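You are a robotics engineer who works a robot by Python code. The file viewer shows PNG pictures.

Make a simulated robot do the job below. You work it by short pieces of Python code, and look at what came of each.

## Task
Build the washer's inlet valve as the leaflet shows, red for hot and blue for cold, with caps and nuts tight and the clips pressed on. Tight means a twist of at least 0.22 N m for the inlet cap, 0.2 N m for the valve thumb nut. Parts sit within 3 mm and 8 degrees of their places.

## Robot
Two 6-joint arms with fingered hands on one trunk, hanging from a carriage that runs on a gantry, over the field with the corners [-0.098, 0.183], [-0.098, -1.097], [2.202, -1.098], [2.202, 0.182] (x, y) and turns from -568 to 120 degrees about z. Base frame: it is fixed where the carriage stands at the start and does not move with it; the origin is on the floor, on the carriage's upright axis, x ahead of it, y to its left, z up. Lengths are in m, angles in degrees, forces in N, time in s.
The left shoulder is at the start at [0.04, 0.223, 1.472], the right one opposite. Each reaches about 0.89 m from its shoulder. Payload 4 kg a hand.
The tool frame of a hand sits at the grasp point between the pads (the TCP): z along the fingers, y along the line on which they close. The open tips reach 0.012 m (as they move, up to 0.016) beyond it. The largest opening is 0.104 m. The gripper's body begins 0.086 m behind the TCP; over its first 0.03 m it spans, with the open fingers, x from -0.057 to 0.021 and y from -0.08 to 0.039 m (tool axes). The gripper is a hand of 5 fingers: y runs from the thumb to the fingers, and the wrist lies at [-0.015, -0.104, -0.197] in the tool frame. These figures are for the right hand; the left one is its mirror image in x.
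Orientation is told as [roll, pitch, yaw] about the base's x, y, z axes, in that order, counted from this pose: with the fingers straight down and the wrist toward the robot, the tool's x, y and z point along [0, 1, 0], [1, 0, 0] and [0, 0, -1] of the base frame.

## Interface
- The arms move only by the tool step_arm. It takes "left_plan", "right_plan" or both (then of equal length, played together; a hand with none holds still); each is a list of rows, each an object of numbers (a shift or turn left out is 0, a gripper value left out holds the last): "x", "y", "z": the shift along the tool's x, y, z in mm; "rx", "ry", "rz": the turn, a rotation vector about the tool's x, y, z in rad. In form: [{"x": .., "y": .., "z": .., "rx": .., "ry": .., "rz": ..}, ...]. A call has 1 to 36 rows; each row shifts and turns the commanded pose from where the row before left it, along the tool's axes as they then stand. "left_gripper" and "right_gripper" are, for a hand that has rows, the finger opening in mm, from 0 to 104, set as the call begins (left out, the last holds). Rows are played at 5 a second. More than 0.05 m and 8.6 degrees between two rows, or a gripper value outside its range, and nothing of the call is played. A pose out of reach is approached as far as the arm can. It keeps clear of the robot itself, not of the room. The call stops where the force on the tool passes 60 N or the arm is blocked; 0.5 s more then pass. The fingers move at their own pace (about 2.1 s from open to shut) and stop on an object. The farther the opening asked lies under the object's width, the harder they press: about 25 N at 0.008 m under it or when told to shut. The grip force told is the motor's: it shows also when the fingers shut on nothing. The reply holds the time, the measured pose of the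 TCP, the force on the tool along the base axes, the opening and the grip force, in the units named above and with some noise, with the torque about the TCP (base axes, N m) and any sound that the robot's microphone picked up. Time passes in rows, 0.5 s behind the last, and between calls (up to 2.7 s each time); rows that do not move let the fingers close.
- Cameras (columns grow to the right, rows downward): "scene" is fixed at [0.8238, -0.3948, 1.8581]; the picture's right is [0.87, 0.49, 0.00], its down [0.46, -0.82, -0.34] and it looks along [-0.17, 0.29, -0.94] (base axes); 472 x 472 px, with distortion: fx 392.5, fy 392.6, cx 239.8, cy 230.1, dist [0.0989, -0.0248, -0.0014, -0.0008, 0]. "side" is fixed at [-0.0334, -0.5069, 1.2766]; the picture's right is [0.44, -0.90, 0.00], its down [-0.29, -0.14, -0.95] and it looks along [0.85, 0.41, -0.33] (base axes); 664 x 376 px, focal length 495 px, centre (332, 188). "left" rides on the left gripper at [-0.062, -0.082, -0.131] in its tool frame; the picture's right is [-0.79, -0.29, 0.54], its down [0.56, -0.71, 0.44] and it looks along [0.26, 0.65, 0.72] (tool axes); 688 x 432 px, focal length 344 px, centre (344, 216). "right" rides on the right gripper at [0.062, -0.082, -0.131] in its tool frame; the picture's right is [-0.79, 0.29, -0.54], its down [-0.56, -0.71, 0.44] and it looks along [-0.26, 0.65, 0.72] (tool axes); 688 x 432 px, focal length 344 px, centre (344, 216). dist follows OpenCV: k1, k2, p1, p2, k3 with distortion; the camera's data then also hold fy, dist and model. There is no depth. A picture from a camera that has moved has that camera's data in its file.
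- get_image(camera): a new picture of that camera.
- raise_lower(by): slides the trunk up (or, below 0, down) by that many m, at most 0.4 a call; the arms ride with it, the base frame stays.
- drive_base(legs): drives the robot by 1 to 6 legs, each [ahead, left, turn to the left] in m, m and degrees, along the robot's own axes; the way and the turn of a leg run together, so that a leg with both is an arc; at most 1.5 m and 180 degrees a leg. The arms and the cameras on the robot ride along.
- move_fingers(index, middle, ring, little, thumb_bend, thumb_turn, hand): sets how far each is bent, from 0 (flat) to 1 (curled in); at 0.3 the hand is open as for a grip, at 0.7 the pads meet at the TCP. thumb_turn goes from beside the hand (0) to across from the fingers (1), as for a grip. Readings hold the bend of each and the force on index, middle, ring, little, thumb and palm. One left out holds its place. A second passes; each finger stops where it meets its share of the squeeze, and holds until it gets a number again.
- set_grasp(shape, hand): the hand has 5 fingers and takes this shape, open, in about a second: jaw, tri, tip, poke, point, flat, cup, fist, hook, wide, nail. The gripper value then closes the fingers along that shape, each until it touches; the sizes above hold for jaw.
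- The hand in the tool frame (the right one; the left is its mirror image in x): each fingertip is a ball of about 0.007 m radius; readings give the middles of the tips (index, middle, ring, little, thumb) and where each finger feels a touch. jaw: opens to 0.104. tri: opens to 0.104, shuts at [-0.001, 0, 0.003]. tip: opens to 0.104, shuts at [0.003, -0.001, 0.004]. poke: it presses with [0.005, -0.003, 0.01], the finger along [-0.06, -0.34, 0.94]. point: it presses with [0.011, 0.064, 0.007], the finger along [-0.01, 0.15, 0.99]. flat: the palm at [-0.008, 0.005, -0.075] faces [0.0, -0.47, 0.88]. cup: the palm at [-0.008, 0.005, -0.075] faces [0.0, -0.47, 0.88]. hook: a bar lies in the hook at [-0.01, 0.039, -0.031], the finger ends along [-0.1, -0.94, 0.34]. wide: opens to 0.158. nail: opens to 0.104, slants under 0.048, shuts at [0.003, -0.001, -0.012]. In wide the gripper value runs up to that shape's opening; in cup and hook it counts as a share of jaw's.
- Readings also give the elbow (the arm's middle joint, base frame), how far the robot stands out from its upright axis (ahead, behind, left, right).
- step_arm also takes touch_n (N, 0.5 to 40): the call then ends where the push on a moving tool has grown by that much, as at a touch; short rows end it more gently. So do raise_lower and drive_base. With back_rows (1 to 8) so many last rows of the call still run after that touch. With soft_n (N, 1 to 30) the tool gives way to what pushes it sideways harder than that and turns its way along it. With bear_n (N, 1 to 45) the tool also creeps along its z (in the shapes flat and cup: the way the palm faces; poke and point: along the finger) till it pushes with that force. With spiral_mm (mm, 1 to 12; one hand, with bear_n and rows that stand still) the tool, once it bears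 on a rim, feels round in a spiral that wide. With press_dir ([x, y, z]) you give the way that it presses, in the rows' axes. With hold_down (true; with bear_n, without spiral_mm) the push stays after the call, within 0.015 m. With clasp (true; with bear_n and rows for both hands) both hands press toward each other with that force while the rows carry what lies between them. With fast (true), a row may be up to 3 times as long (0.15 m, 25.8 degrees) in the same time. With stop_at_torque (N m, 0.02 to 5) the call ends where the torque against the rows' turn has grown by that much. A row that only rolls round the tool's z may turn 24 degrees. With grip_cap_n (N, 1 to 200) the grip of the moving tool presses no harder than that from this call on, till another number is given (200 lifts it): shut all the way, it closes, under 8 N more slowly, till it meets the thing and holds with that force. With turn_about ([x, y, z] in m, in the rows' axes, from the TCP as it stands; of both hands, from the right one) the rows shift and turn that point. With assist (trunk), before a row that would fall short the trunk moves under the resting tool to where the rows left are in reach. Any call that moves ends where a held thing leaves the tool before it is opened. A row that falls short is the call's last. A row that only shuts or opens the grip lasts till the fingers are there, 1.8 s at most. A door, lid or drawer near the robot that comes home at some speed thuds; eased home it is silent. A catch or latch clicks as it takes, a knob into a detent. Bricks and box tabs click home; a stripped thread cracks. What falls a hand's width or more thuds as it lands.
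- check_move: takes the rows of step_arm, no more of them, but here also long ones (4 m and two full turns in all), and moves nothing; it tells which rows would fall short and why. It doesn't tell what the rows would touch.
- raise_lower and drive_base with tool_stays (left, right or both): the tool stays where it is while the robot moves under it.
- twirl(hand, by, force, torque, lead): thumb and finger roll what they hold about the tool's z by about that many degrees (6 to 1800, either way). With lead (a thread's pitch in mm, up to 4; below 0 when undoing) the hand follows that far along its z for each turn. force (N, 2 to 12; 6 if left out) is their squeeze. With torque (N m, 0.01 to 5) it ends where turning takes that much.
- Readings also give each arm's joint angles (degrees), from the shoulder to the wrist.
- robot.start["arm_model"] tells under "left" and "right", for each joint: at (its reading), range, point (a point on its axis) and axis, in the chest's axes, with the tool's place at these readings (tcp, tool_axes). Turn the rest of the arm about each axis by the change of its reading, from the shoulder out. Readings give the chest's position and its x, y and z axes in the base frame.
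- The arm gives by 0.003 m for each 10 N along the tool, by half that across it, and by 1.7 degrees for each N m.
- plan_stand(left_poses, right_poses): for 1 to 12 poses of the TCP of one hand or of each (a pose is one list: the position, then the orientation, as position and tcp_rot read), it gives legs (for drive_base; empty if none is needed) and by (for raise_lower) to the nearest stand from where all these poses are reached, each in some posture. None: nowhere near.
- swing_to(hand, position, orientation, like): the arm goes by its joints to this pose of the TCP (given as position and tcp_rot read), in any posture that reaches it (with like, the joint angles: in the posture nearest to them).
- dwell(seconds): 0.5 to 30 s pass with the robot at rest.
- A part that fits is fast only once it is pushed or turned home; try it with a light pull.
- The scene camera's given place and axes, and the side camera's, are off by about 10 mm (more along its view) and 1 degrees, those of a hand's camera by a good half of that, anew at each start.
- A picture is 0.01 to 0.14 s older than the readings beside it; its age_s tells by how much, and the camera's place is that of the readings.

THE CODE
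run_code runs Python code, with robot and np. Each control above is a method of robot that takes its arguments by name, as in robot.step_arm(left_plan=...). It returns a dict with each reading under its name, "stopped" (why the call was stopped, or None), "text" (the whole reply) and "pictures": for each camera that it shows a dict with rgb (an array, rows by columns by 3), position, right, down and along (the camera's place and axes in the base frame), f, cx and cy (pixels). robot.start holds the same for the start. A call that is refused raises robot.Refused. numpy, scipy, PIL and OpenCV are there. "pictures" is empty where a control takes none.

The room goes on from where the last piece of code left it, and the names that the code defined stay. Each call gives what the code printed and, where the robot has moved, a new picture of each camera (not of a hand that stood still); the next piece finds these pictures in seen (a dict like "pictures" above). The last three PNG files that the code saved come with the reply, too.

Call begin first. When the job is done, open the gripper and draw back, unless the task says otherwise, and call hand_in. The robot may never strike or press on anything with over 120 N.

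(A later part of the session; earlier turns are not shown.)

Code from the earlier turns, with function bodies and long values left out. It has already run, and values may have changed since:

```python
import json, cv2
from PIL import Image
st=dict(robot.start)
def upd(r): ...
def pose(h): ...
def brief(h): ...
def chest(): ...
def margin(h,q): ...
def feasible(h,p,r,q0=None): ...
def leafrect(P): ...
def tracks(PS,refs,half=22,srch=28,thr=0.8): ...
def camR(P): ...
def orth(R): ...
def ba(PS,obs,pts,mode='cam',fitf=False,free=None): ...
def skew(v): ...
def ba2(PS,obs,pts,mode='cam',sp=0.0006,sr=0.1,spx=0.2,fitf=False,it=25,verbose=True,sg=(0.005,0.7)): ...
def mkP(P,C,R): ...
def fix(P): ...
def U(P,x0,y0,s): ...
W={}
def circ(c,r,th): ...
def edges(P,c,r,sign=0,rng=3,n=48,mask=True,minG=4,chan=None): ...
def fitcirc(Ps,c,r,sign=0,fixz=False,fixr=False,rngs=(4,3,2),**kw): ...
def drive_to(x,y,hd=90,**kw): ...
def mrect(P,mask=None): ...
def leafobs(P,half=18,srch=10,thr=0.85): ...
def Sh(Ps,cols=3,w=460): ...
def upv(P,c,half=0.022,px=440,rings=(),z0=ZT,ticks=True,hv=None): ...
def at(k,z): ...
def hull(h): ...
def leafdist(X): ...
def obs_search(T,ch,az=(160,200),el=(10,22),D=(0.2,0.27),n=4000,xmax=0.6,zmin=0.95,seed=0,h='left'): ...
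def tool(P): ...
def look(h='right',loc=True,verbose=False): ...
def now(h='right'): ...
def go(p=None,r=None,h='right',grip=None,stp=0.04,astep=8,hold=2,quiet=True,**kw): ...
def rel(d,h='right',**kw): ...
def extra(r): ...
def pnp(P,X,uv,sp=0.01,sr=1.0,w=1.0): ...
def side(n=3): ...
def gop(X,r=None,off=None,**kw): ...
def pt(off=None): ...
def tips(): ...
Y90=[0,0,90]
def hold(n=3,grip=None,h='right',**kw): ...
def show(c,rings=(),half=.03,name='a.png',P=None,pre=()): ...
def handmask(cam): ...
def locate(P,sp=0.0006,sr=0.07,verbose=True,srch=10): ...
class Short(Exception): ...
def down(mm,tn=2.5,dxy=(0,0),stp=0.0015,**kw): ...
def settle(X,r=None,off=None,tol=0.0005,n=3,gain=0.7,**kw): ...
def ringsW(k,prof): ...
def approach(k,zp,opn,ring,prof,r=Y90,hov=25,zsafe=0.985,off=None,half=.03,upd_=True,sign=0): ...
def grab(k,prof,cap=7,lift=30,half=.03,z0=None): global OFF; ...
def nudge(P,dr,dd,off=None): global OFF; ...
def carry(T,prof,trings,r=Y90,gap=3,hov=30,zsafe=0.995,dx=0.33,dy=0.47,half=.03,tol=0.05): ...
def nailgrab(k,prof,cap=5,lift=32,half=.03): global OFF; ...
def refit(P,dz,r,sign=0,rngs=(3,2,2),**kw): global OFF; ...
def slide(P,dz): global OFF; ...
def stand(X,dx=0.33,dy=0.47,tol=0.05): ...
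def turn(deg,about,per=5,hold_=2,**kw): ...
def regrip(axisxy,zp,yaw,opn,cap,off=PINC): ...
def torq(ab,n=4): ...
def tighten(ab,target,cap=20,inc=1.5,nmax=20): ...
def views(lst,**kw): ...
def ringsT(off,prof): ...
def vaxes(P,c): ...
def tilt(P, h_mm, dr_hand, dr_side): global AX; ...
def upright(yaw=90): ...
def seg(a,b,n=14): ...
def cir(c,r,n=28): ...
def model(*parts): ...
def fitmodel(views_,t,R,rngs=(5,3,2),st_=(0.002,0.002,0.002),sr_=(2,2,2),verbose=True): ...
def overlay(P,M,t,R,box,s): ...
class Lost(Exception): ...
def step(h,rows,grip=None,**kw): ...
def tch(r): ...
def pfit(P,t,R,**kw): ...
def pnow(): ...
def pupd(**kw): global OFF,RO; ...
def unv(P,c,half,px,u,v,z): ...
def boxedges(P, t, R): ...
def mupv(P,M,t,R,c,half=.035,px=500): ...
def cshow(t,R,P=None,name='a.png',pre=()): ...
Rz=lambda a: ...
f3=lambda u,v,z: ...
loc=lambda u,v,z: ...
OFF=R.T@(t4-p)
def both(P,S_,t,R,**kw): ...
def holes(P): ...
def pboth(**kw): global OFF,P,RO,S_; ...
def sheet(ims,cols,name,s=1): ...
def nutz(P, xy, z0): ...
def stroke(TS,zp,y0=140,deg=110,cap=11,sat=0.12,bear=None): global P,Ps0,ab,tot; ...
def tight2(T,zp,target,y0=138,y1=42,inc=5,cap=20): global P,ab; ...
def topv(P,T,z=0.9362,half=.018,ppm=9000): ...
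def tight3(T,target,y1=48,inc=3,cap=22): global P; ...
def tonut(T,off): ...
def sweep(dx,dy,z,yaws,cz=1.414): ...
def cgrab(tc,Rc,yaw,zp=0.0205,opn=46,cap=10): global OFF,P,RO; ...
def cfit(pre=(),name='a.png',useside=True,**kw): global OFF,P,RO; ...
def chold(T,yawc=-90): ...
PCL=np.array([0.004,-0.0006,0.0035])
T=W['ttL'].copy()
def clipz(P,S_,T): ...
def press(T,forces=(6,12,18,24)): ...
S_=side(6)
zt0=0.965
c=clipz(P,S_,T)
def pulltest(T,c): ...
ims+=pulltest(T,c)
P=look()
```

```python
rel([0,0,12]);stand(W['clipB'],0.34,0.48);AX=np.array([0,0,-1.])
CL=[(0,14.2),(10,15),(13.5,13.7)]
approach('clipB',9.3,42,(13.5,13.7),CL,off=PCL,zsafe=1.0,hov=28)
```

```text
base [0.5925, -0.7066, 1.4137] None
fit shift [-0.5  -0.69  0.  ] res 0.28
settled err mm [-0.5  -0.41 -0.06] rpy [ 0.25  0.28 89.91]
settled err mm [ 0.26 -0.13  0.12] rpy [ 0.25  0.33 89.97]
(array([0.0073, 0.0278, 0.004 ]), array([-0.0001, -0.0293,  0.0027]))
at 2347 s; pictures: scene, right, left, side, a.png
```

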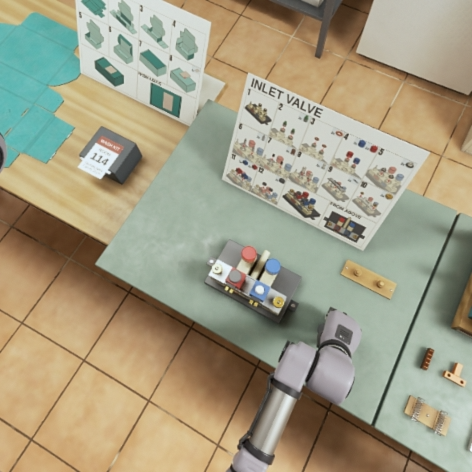

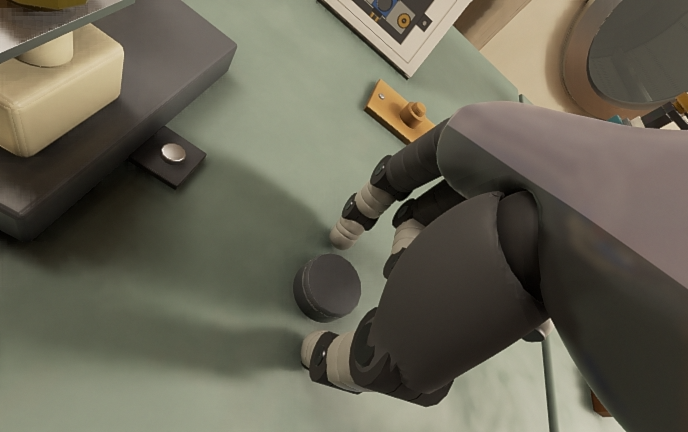

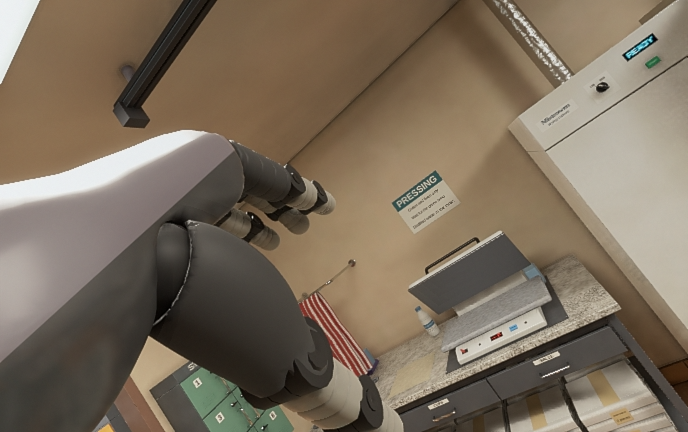

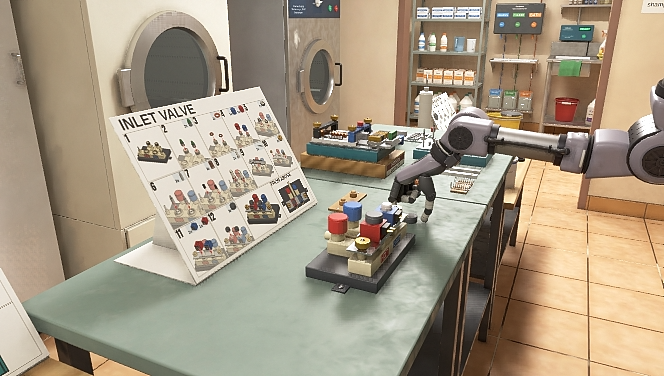

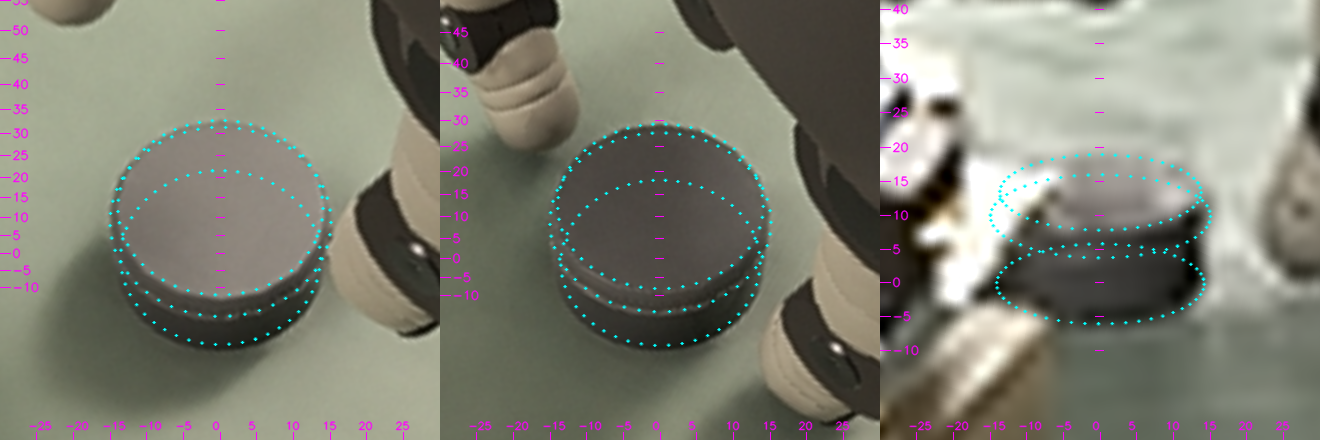

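```python
r=down(1.0,1.5,stp=0.0005);P=grab('clipB',CL,cap=6,lift=25)
if st['right_width']>0.018:
    refit(P,13.5,13.7,rngs=(2,1.5))
    T=W['ttR'].copy()
    P=carry(T,CL,[(T,0.008)],gap=3,hov=22,zsafe=1.0,dx=0.35,dy=0.48,half=.028)
```

```text
right t 2350.0 p [0.9363, -0.228, 0.8711] r [0.4, 0.4, 90.1] F [0.1, -0.5, 0.2] T [0.02, -0.02, 0.03] w 0.0259 g 6.0 ff [5.9, 0.0, 0.1, 0.1, 5.2, 0.0] stop None
(array([0.0074, 0.0167, 0.0042]), array([-0.0003, -0.0206,  0.002 ])) ['right_touch: [[0.0069, 0.0124, 0.0029], -, -, -, [0.0019, -0.0145, 0.0009]]']
OFF [ 0.0037 -0.0007  0.0116]
right t 2351.3 p [0.9374, -0.2287, 0.8959] r [0.3, 0.4, 90.0] F [-0.2, 0.3, 0.2] T [0.01, 0.0, 0.0] w 0.0241 g 6.2 ff [5.4, 0.0, 0.0, 0.0, 5.1, 0.0] stop None
refit [-0.47 -0.13  0.  ] 0.35
OFF [ 0.0042 -0.0009  0.0116]
base [0.4086, -0.7132, 1.414] None
loc n 70 0 d [-0.11 -0.16 -0.02] [-0.02  0.03  0.01]
settled err mm [-0.31 -0.04 -0.36] rpy [-0.12  0.02 90.13]
settled err mm [ 0.05  0.13 -0.02] rpy [ 0.1  -0.17 89.83]
right t 2359.9 p [0.7629, -0.2327, 0.9764] r [0.1, -0.1, 89.9] F [0.1, -0.1, 0.0] T [-0.03, 0.01, 0.01] w 0.0249 g 6.0 ff [5.4, 0.0, 0.0, 0.0, 5.2, 0.1] stop None
at 2360 s; pictures: scene, right, left, side, b.png, a.png
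```

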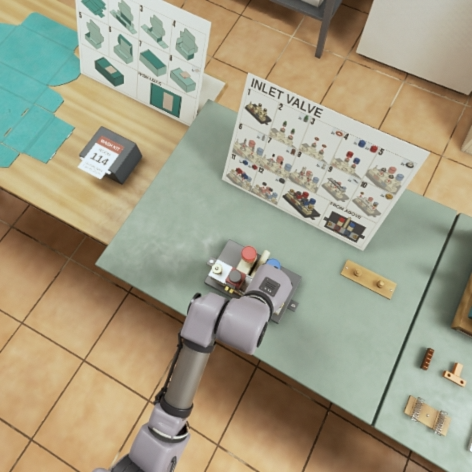

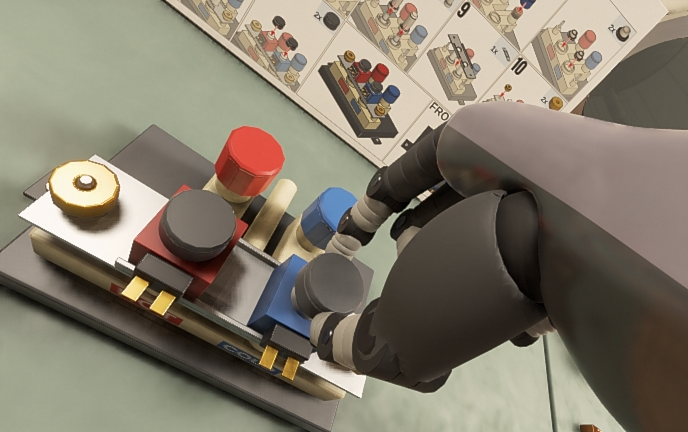

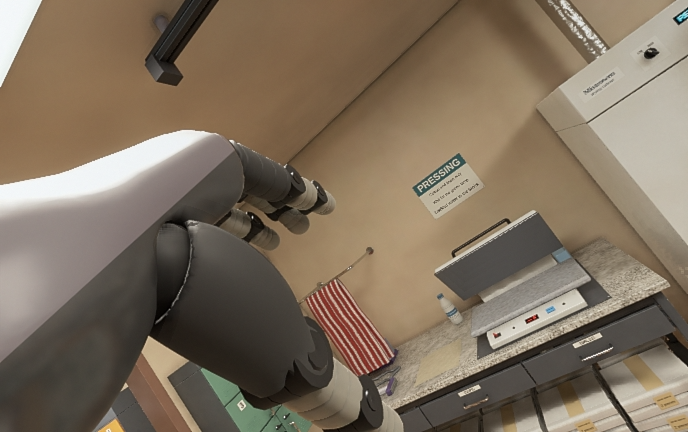

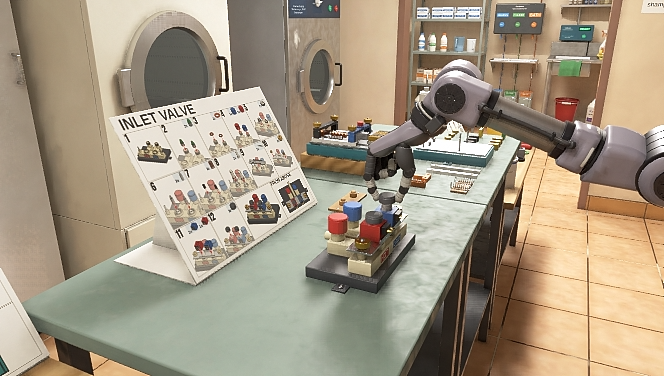

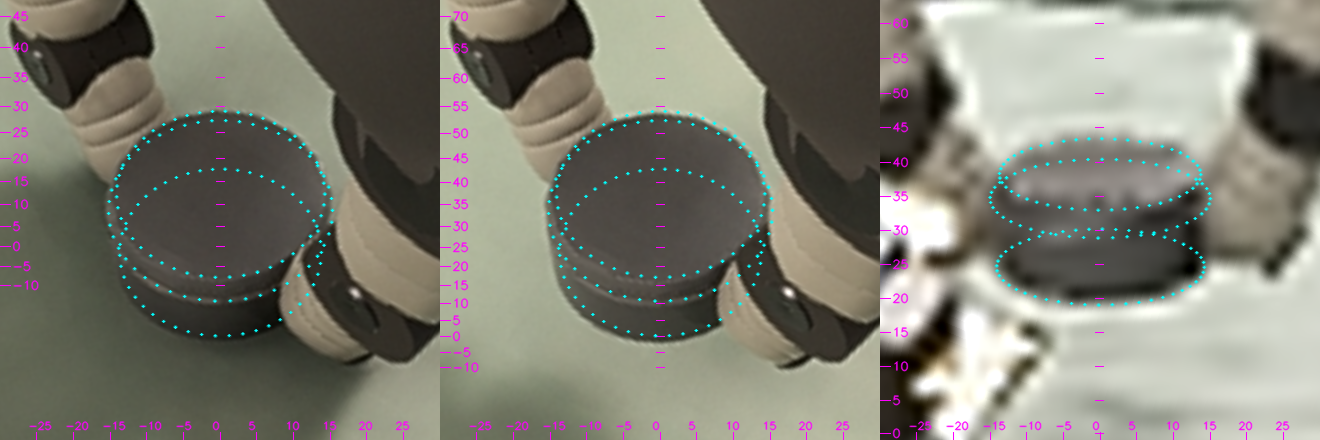

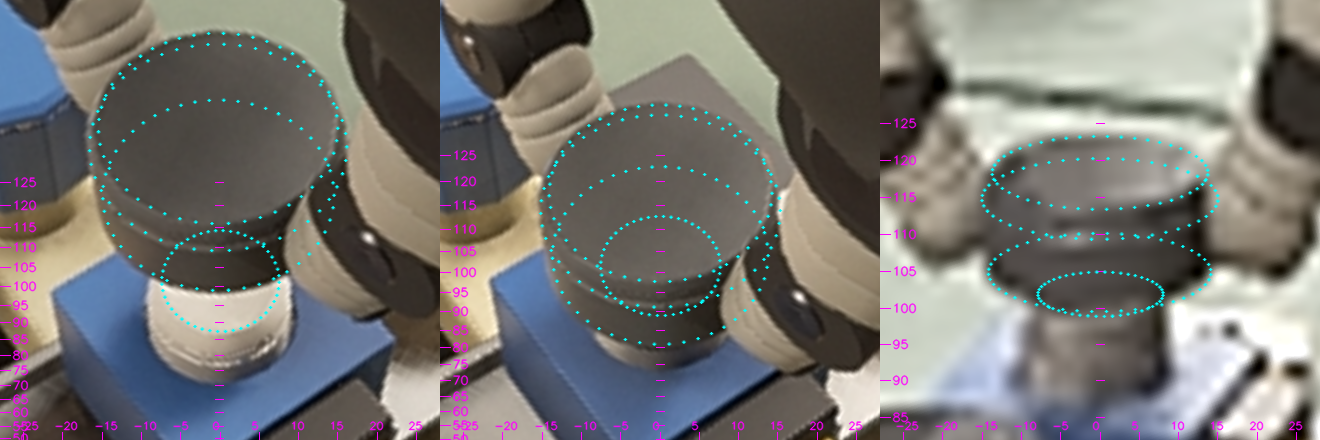

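```python
r=down(13.5,3.0,stp=0.001);P=look();print(pt(OFF));brief('right')
hold(4,40);rel([0,0,28],stp=0.007);P=look();S_=side(6)
zt0=0.965;c=clipz(P,S_,T)
sheet([upv(Q,T,.028,px=500,rings=[(c,0.0137),(c-[0,0,.0135],0.014)]) for Q in(P,S_)],2,'a.png')
```

```text
[ 0.759  -0.2339  0.952 ]
right t 2363.1 p [0.764, -0.2317, 0.9624] r [0.1, -0.1, 89.9] F [0.5, 0.4, 0.2] T [0.01, 0.0, -0.03] w 0.0239 g 5.7 ff [5.6, 0.0, 0.0, 0.1, 5.3, 0.1] stop None
clip top [ 0.7587 -0.2341  0.9643] 0.32
at 2367 s; pictures: scene, right, side, a.png
```

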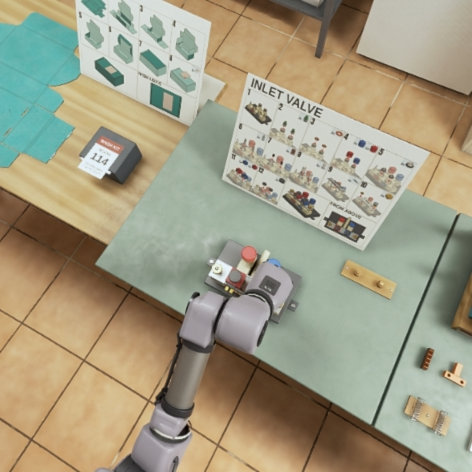

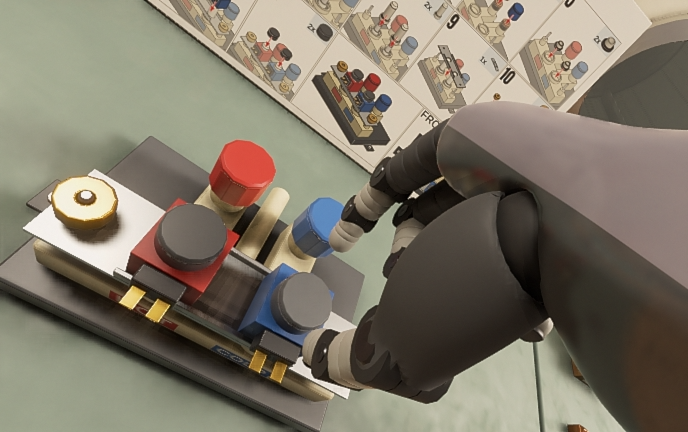

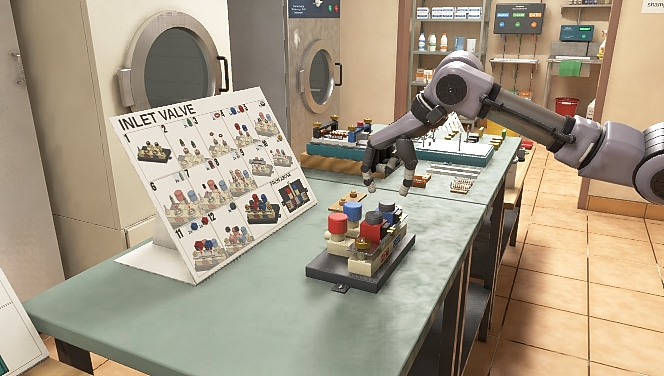

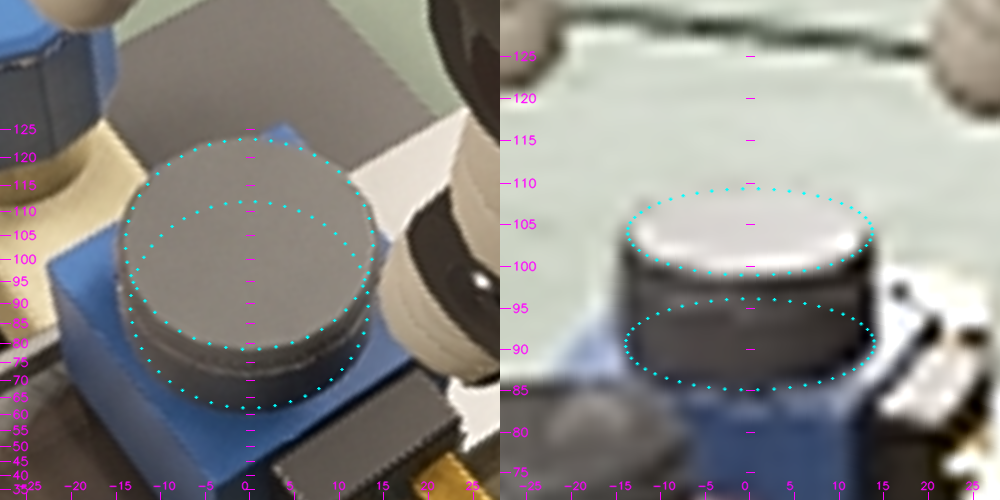

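```python
off=press(W['ttR'],forces=(6,12,18))
rel([0,0,16],stp=0.004);hold(5,42);P=look();S_=side(6);zt0=0.965;c=clipz(P,S_,T)
ims=[upv(Q,T,.028,px=440,rings=[(c,0.0137)]) for Q in(P,S_)]
ims+=pulltest(T,c);P=look();c2=clipz(P,side(6),T);sheet(ims,4,'a.png')
```

```text
tips (array([0.0061, 0.0004, 0.0041]), array([-0.003 , -0.0033,  0.0019]))
settled err mm [ 0.05 -0.25 -0.53] rpy [ 0.09 -0.15 89.82]
NOTE heard: snap
right t 2374.3 p [0.7608, -0.2324, 0.9761] r [0.1, 0.0, 89.9] F [0.2, -0.2, 1.5] T [0.0, 0.01, -0.01] w 0.0 g 11.7 ff [0.1, 0.0, 0.0, 0.0, 0.0, 0.1] stop stopped in row 9 (right hand): the force on the tool changed by as much as was asked; the commanded pose now lies on the row's line, as far along as the tool got
touch [ 0.7593 -0.2338  0.9743]
6 [ 0.7596 -0.2339  0.9742] [-0.8, -0.5, 4.7] None
12 [ 0.76   -0.2335  0.974 ] [-2.2, -3.3, 11.7] None
18 [ 0.7602 -0.2331  0.974 ] [-2.8, -5.2, 17.9] None
clip top [ 0.7592 -0.2338  0.9653] 0.27
settled err mm [ 0.01 -0.29 -0.05] rpy [ 0.08 -0.13 89.81]
settled err mm [-0.1  -0.24  0.29] rpy [ 0.1  -0.18 89.84]
right t 2389.3 p [0.7619, -0.2338, 0.9637] r [0.1, 0.0, 89.9] F [0.7, -0.6, 0.2] T [-0.05, 0.03, -0.02] w 0.0242 g 5.9 ff [5.0, 0.0, 0.0, 0.1, 5.2, 0.1] stop None
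[ 0.762  -0.2337  0.9637] [0.1, 0.8, -0.6] []
[ 0.7621 -0.2337  0.9643] [-0.3, 0.3, -0.8] []
[ 0.7621 -0.2337  0.9643] [-0.3, -0.1, -0.9] []
[ 0.7629 -0.2361  0.966 ] [0.8, 0.1, -1.0] []
clip top [ 0.7592 -0.2337  0.9651] 0.34
at 2399 s; pictures: scene, side, a.png
```

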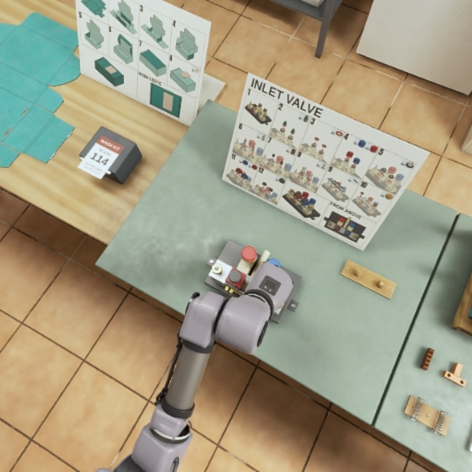

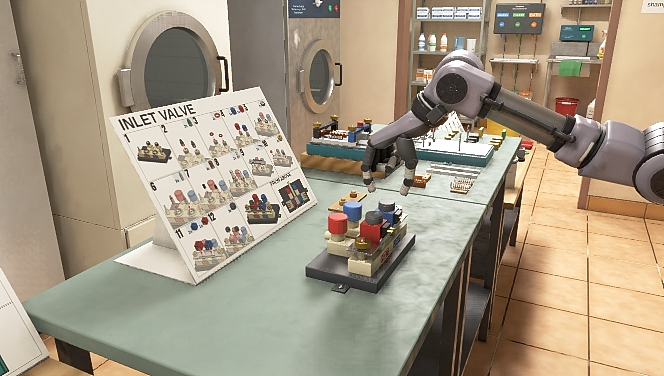

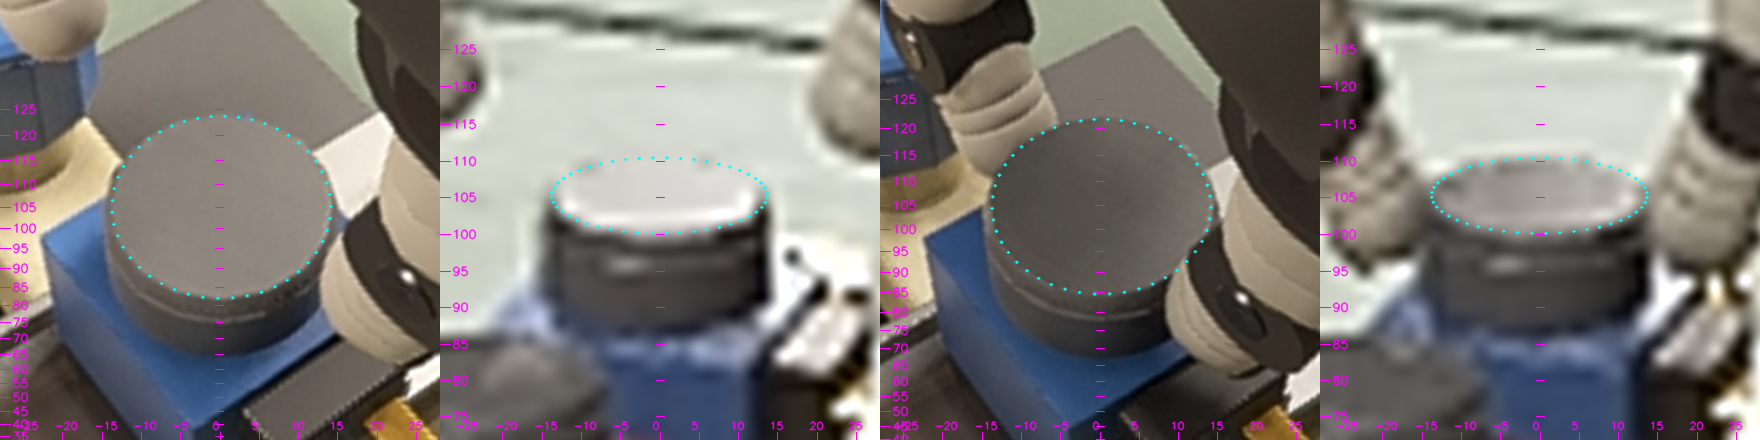

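```python
rel([0,0,25],stp=0.02);hold(4,70)
go([0.80,-0.27,1.03],[0,0,70],stp=0.03);Pa=look()
c,C=chest();drive_to(c[0]+0.03,c[1]-0.12);look();brief('right');Pb=look();S_=side(8)
cc=np.array([0.727,-0.215,0.925])
sheet([upv(Pa,cc,.115,px=620,ticks=False),upv(Pb,cc,.115,px=620,ticks=False),upv(S_,cc,.1,px=620,ticks=False)],3,'a.png')
Image.fromarray(cv2.resize(Pa['rgb'][0:200,150:560],None,fx=3,fy=3,interpolation=cv2.INTER_CUBIC)).save('b.png')
s0=robot.start['pictures']['scene']['rgb'];s1=robot.get_image(camera='scene')['pictures']['scene']['rgb'];sheet([s0,s1],2,'c.png',s=1.5)
```

```text
base [0.4396, -0.837, 1.4134] None
right t 2403.3 p [0.8311, -0.3946, 1.0286] r [0.2, 0.3, 70.2] F [-0.7, -0.7, -0.3] T [0.09, 0.02, 0.0] w 0.073 g 0.1 ff [0.0, 0.0, 0.0, 0.0, 0.1, 0.1] stop None
sheet scaled to (558, 1674, 3)
sheet scaled to (637, 1274, 3)
sheet scaled to (573, 1147, 3)
at 2403 s; pictures: scene, right, left, side, a.png, b.png, c.png
```

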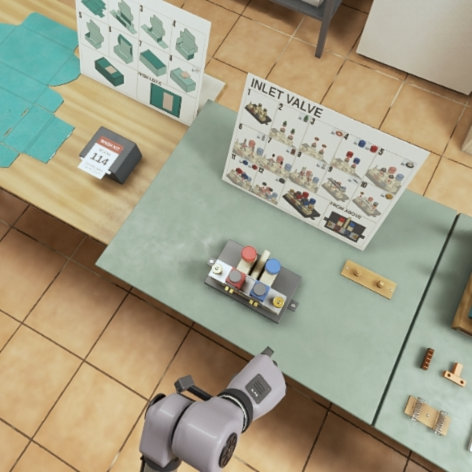

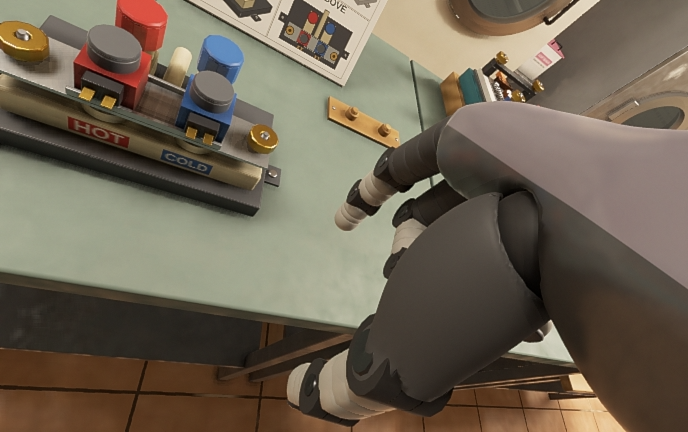

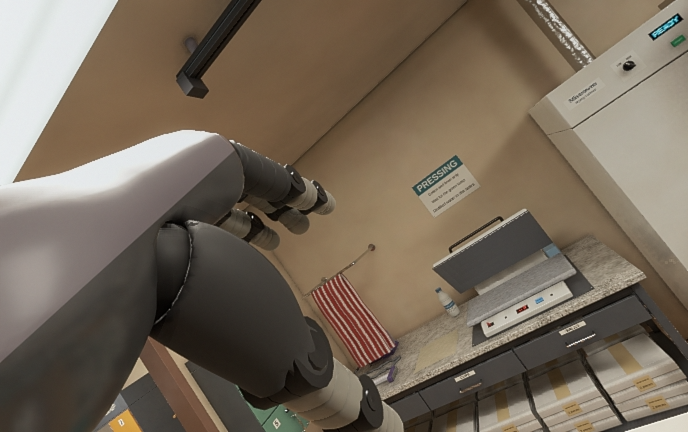

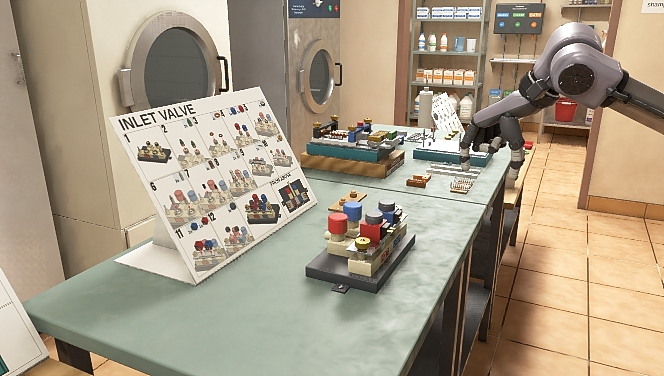

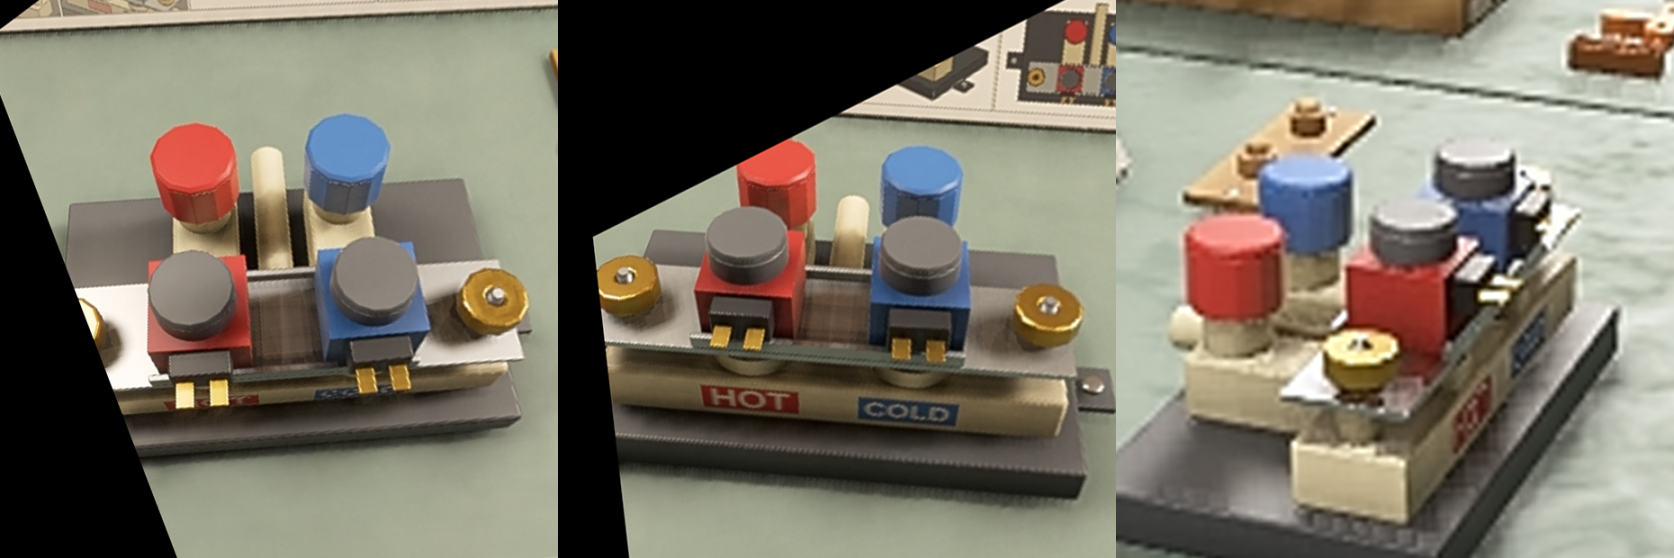

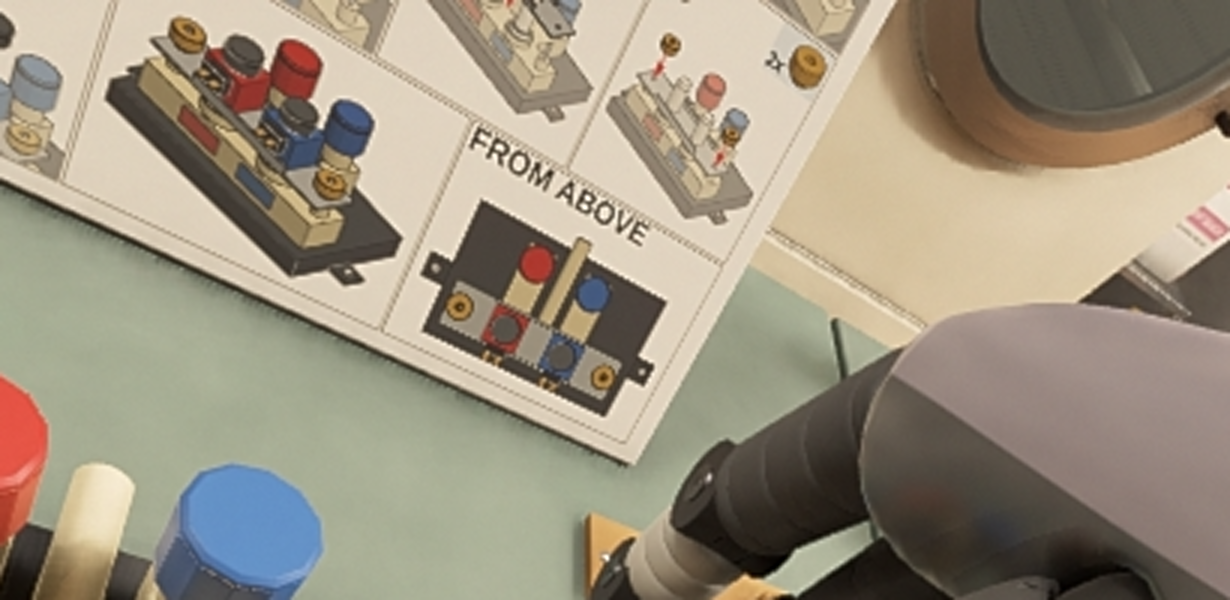

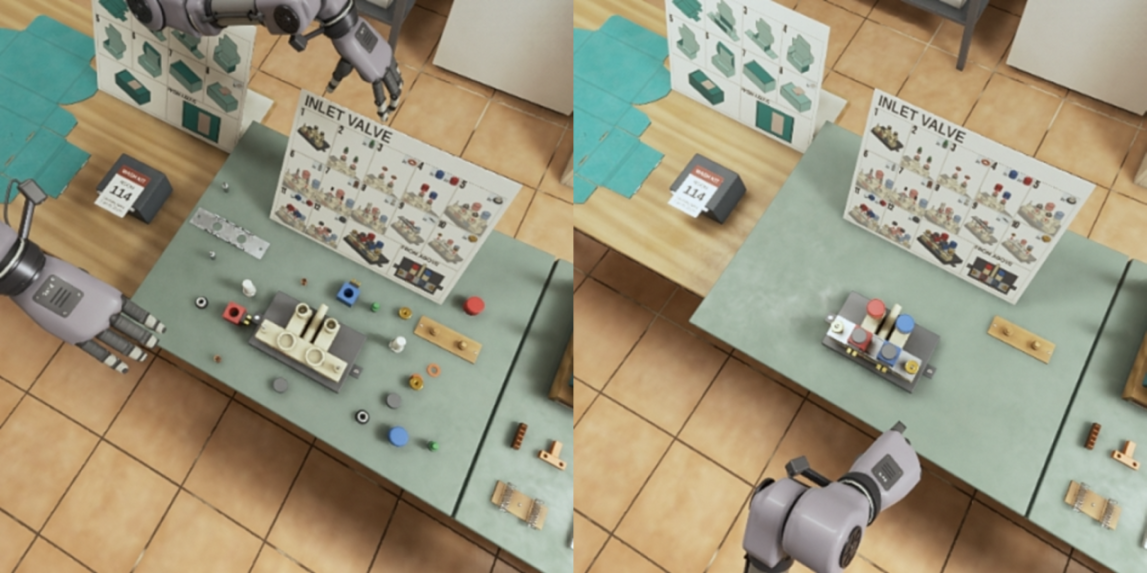

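Request:
hand_in()

```text
Handed in.
```

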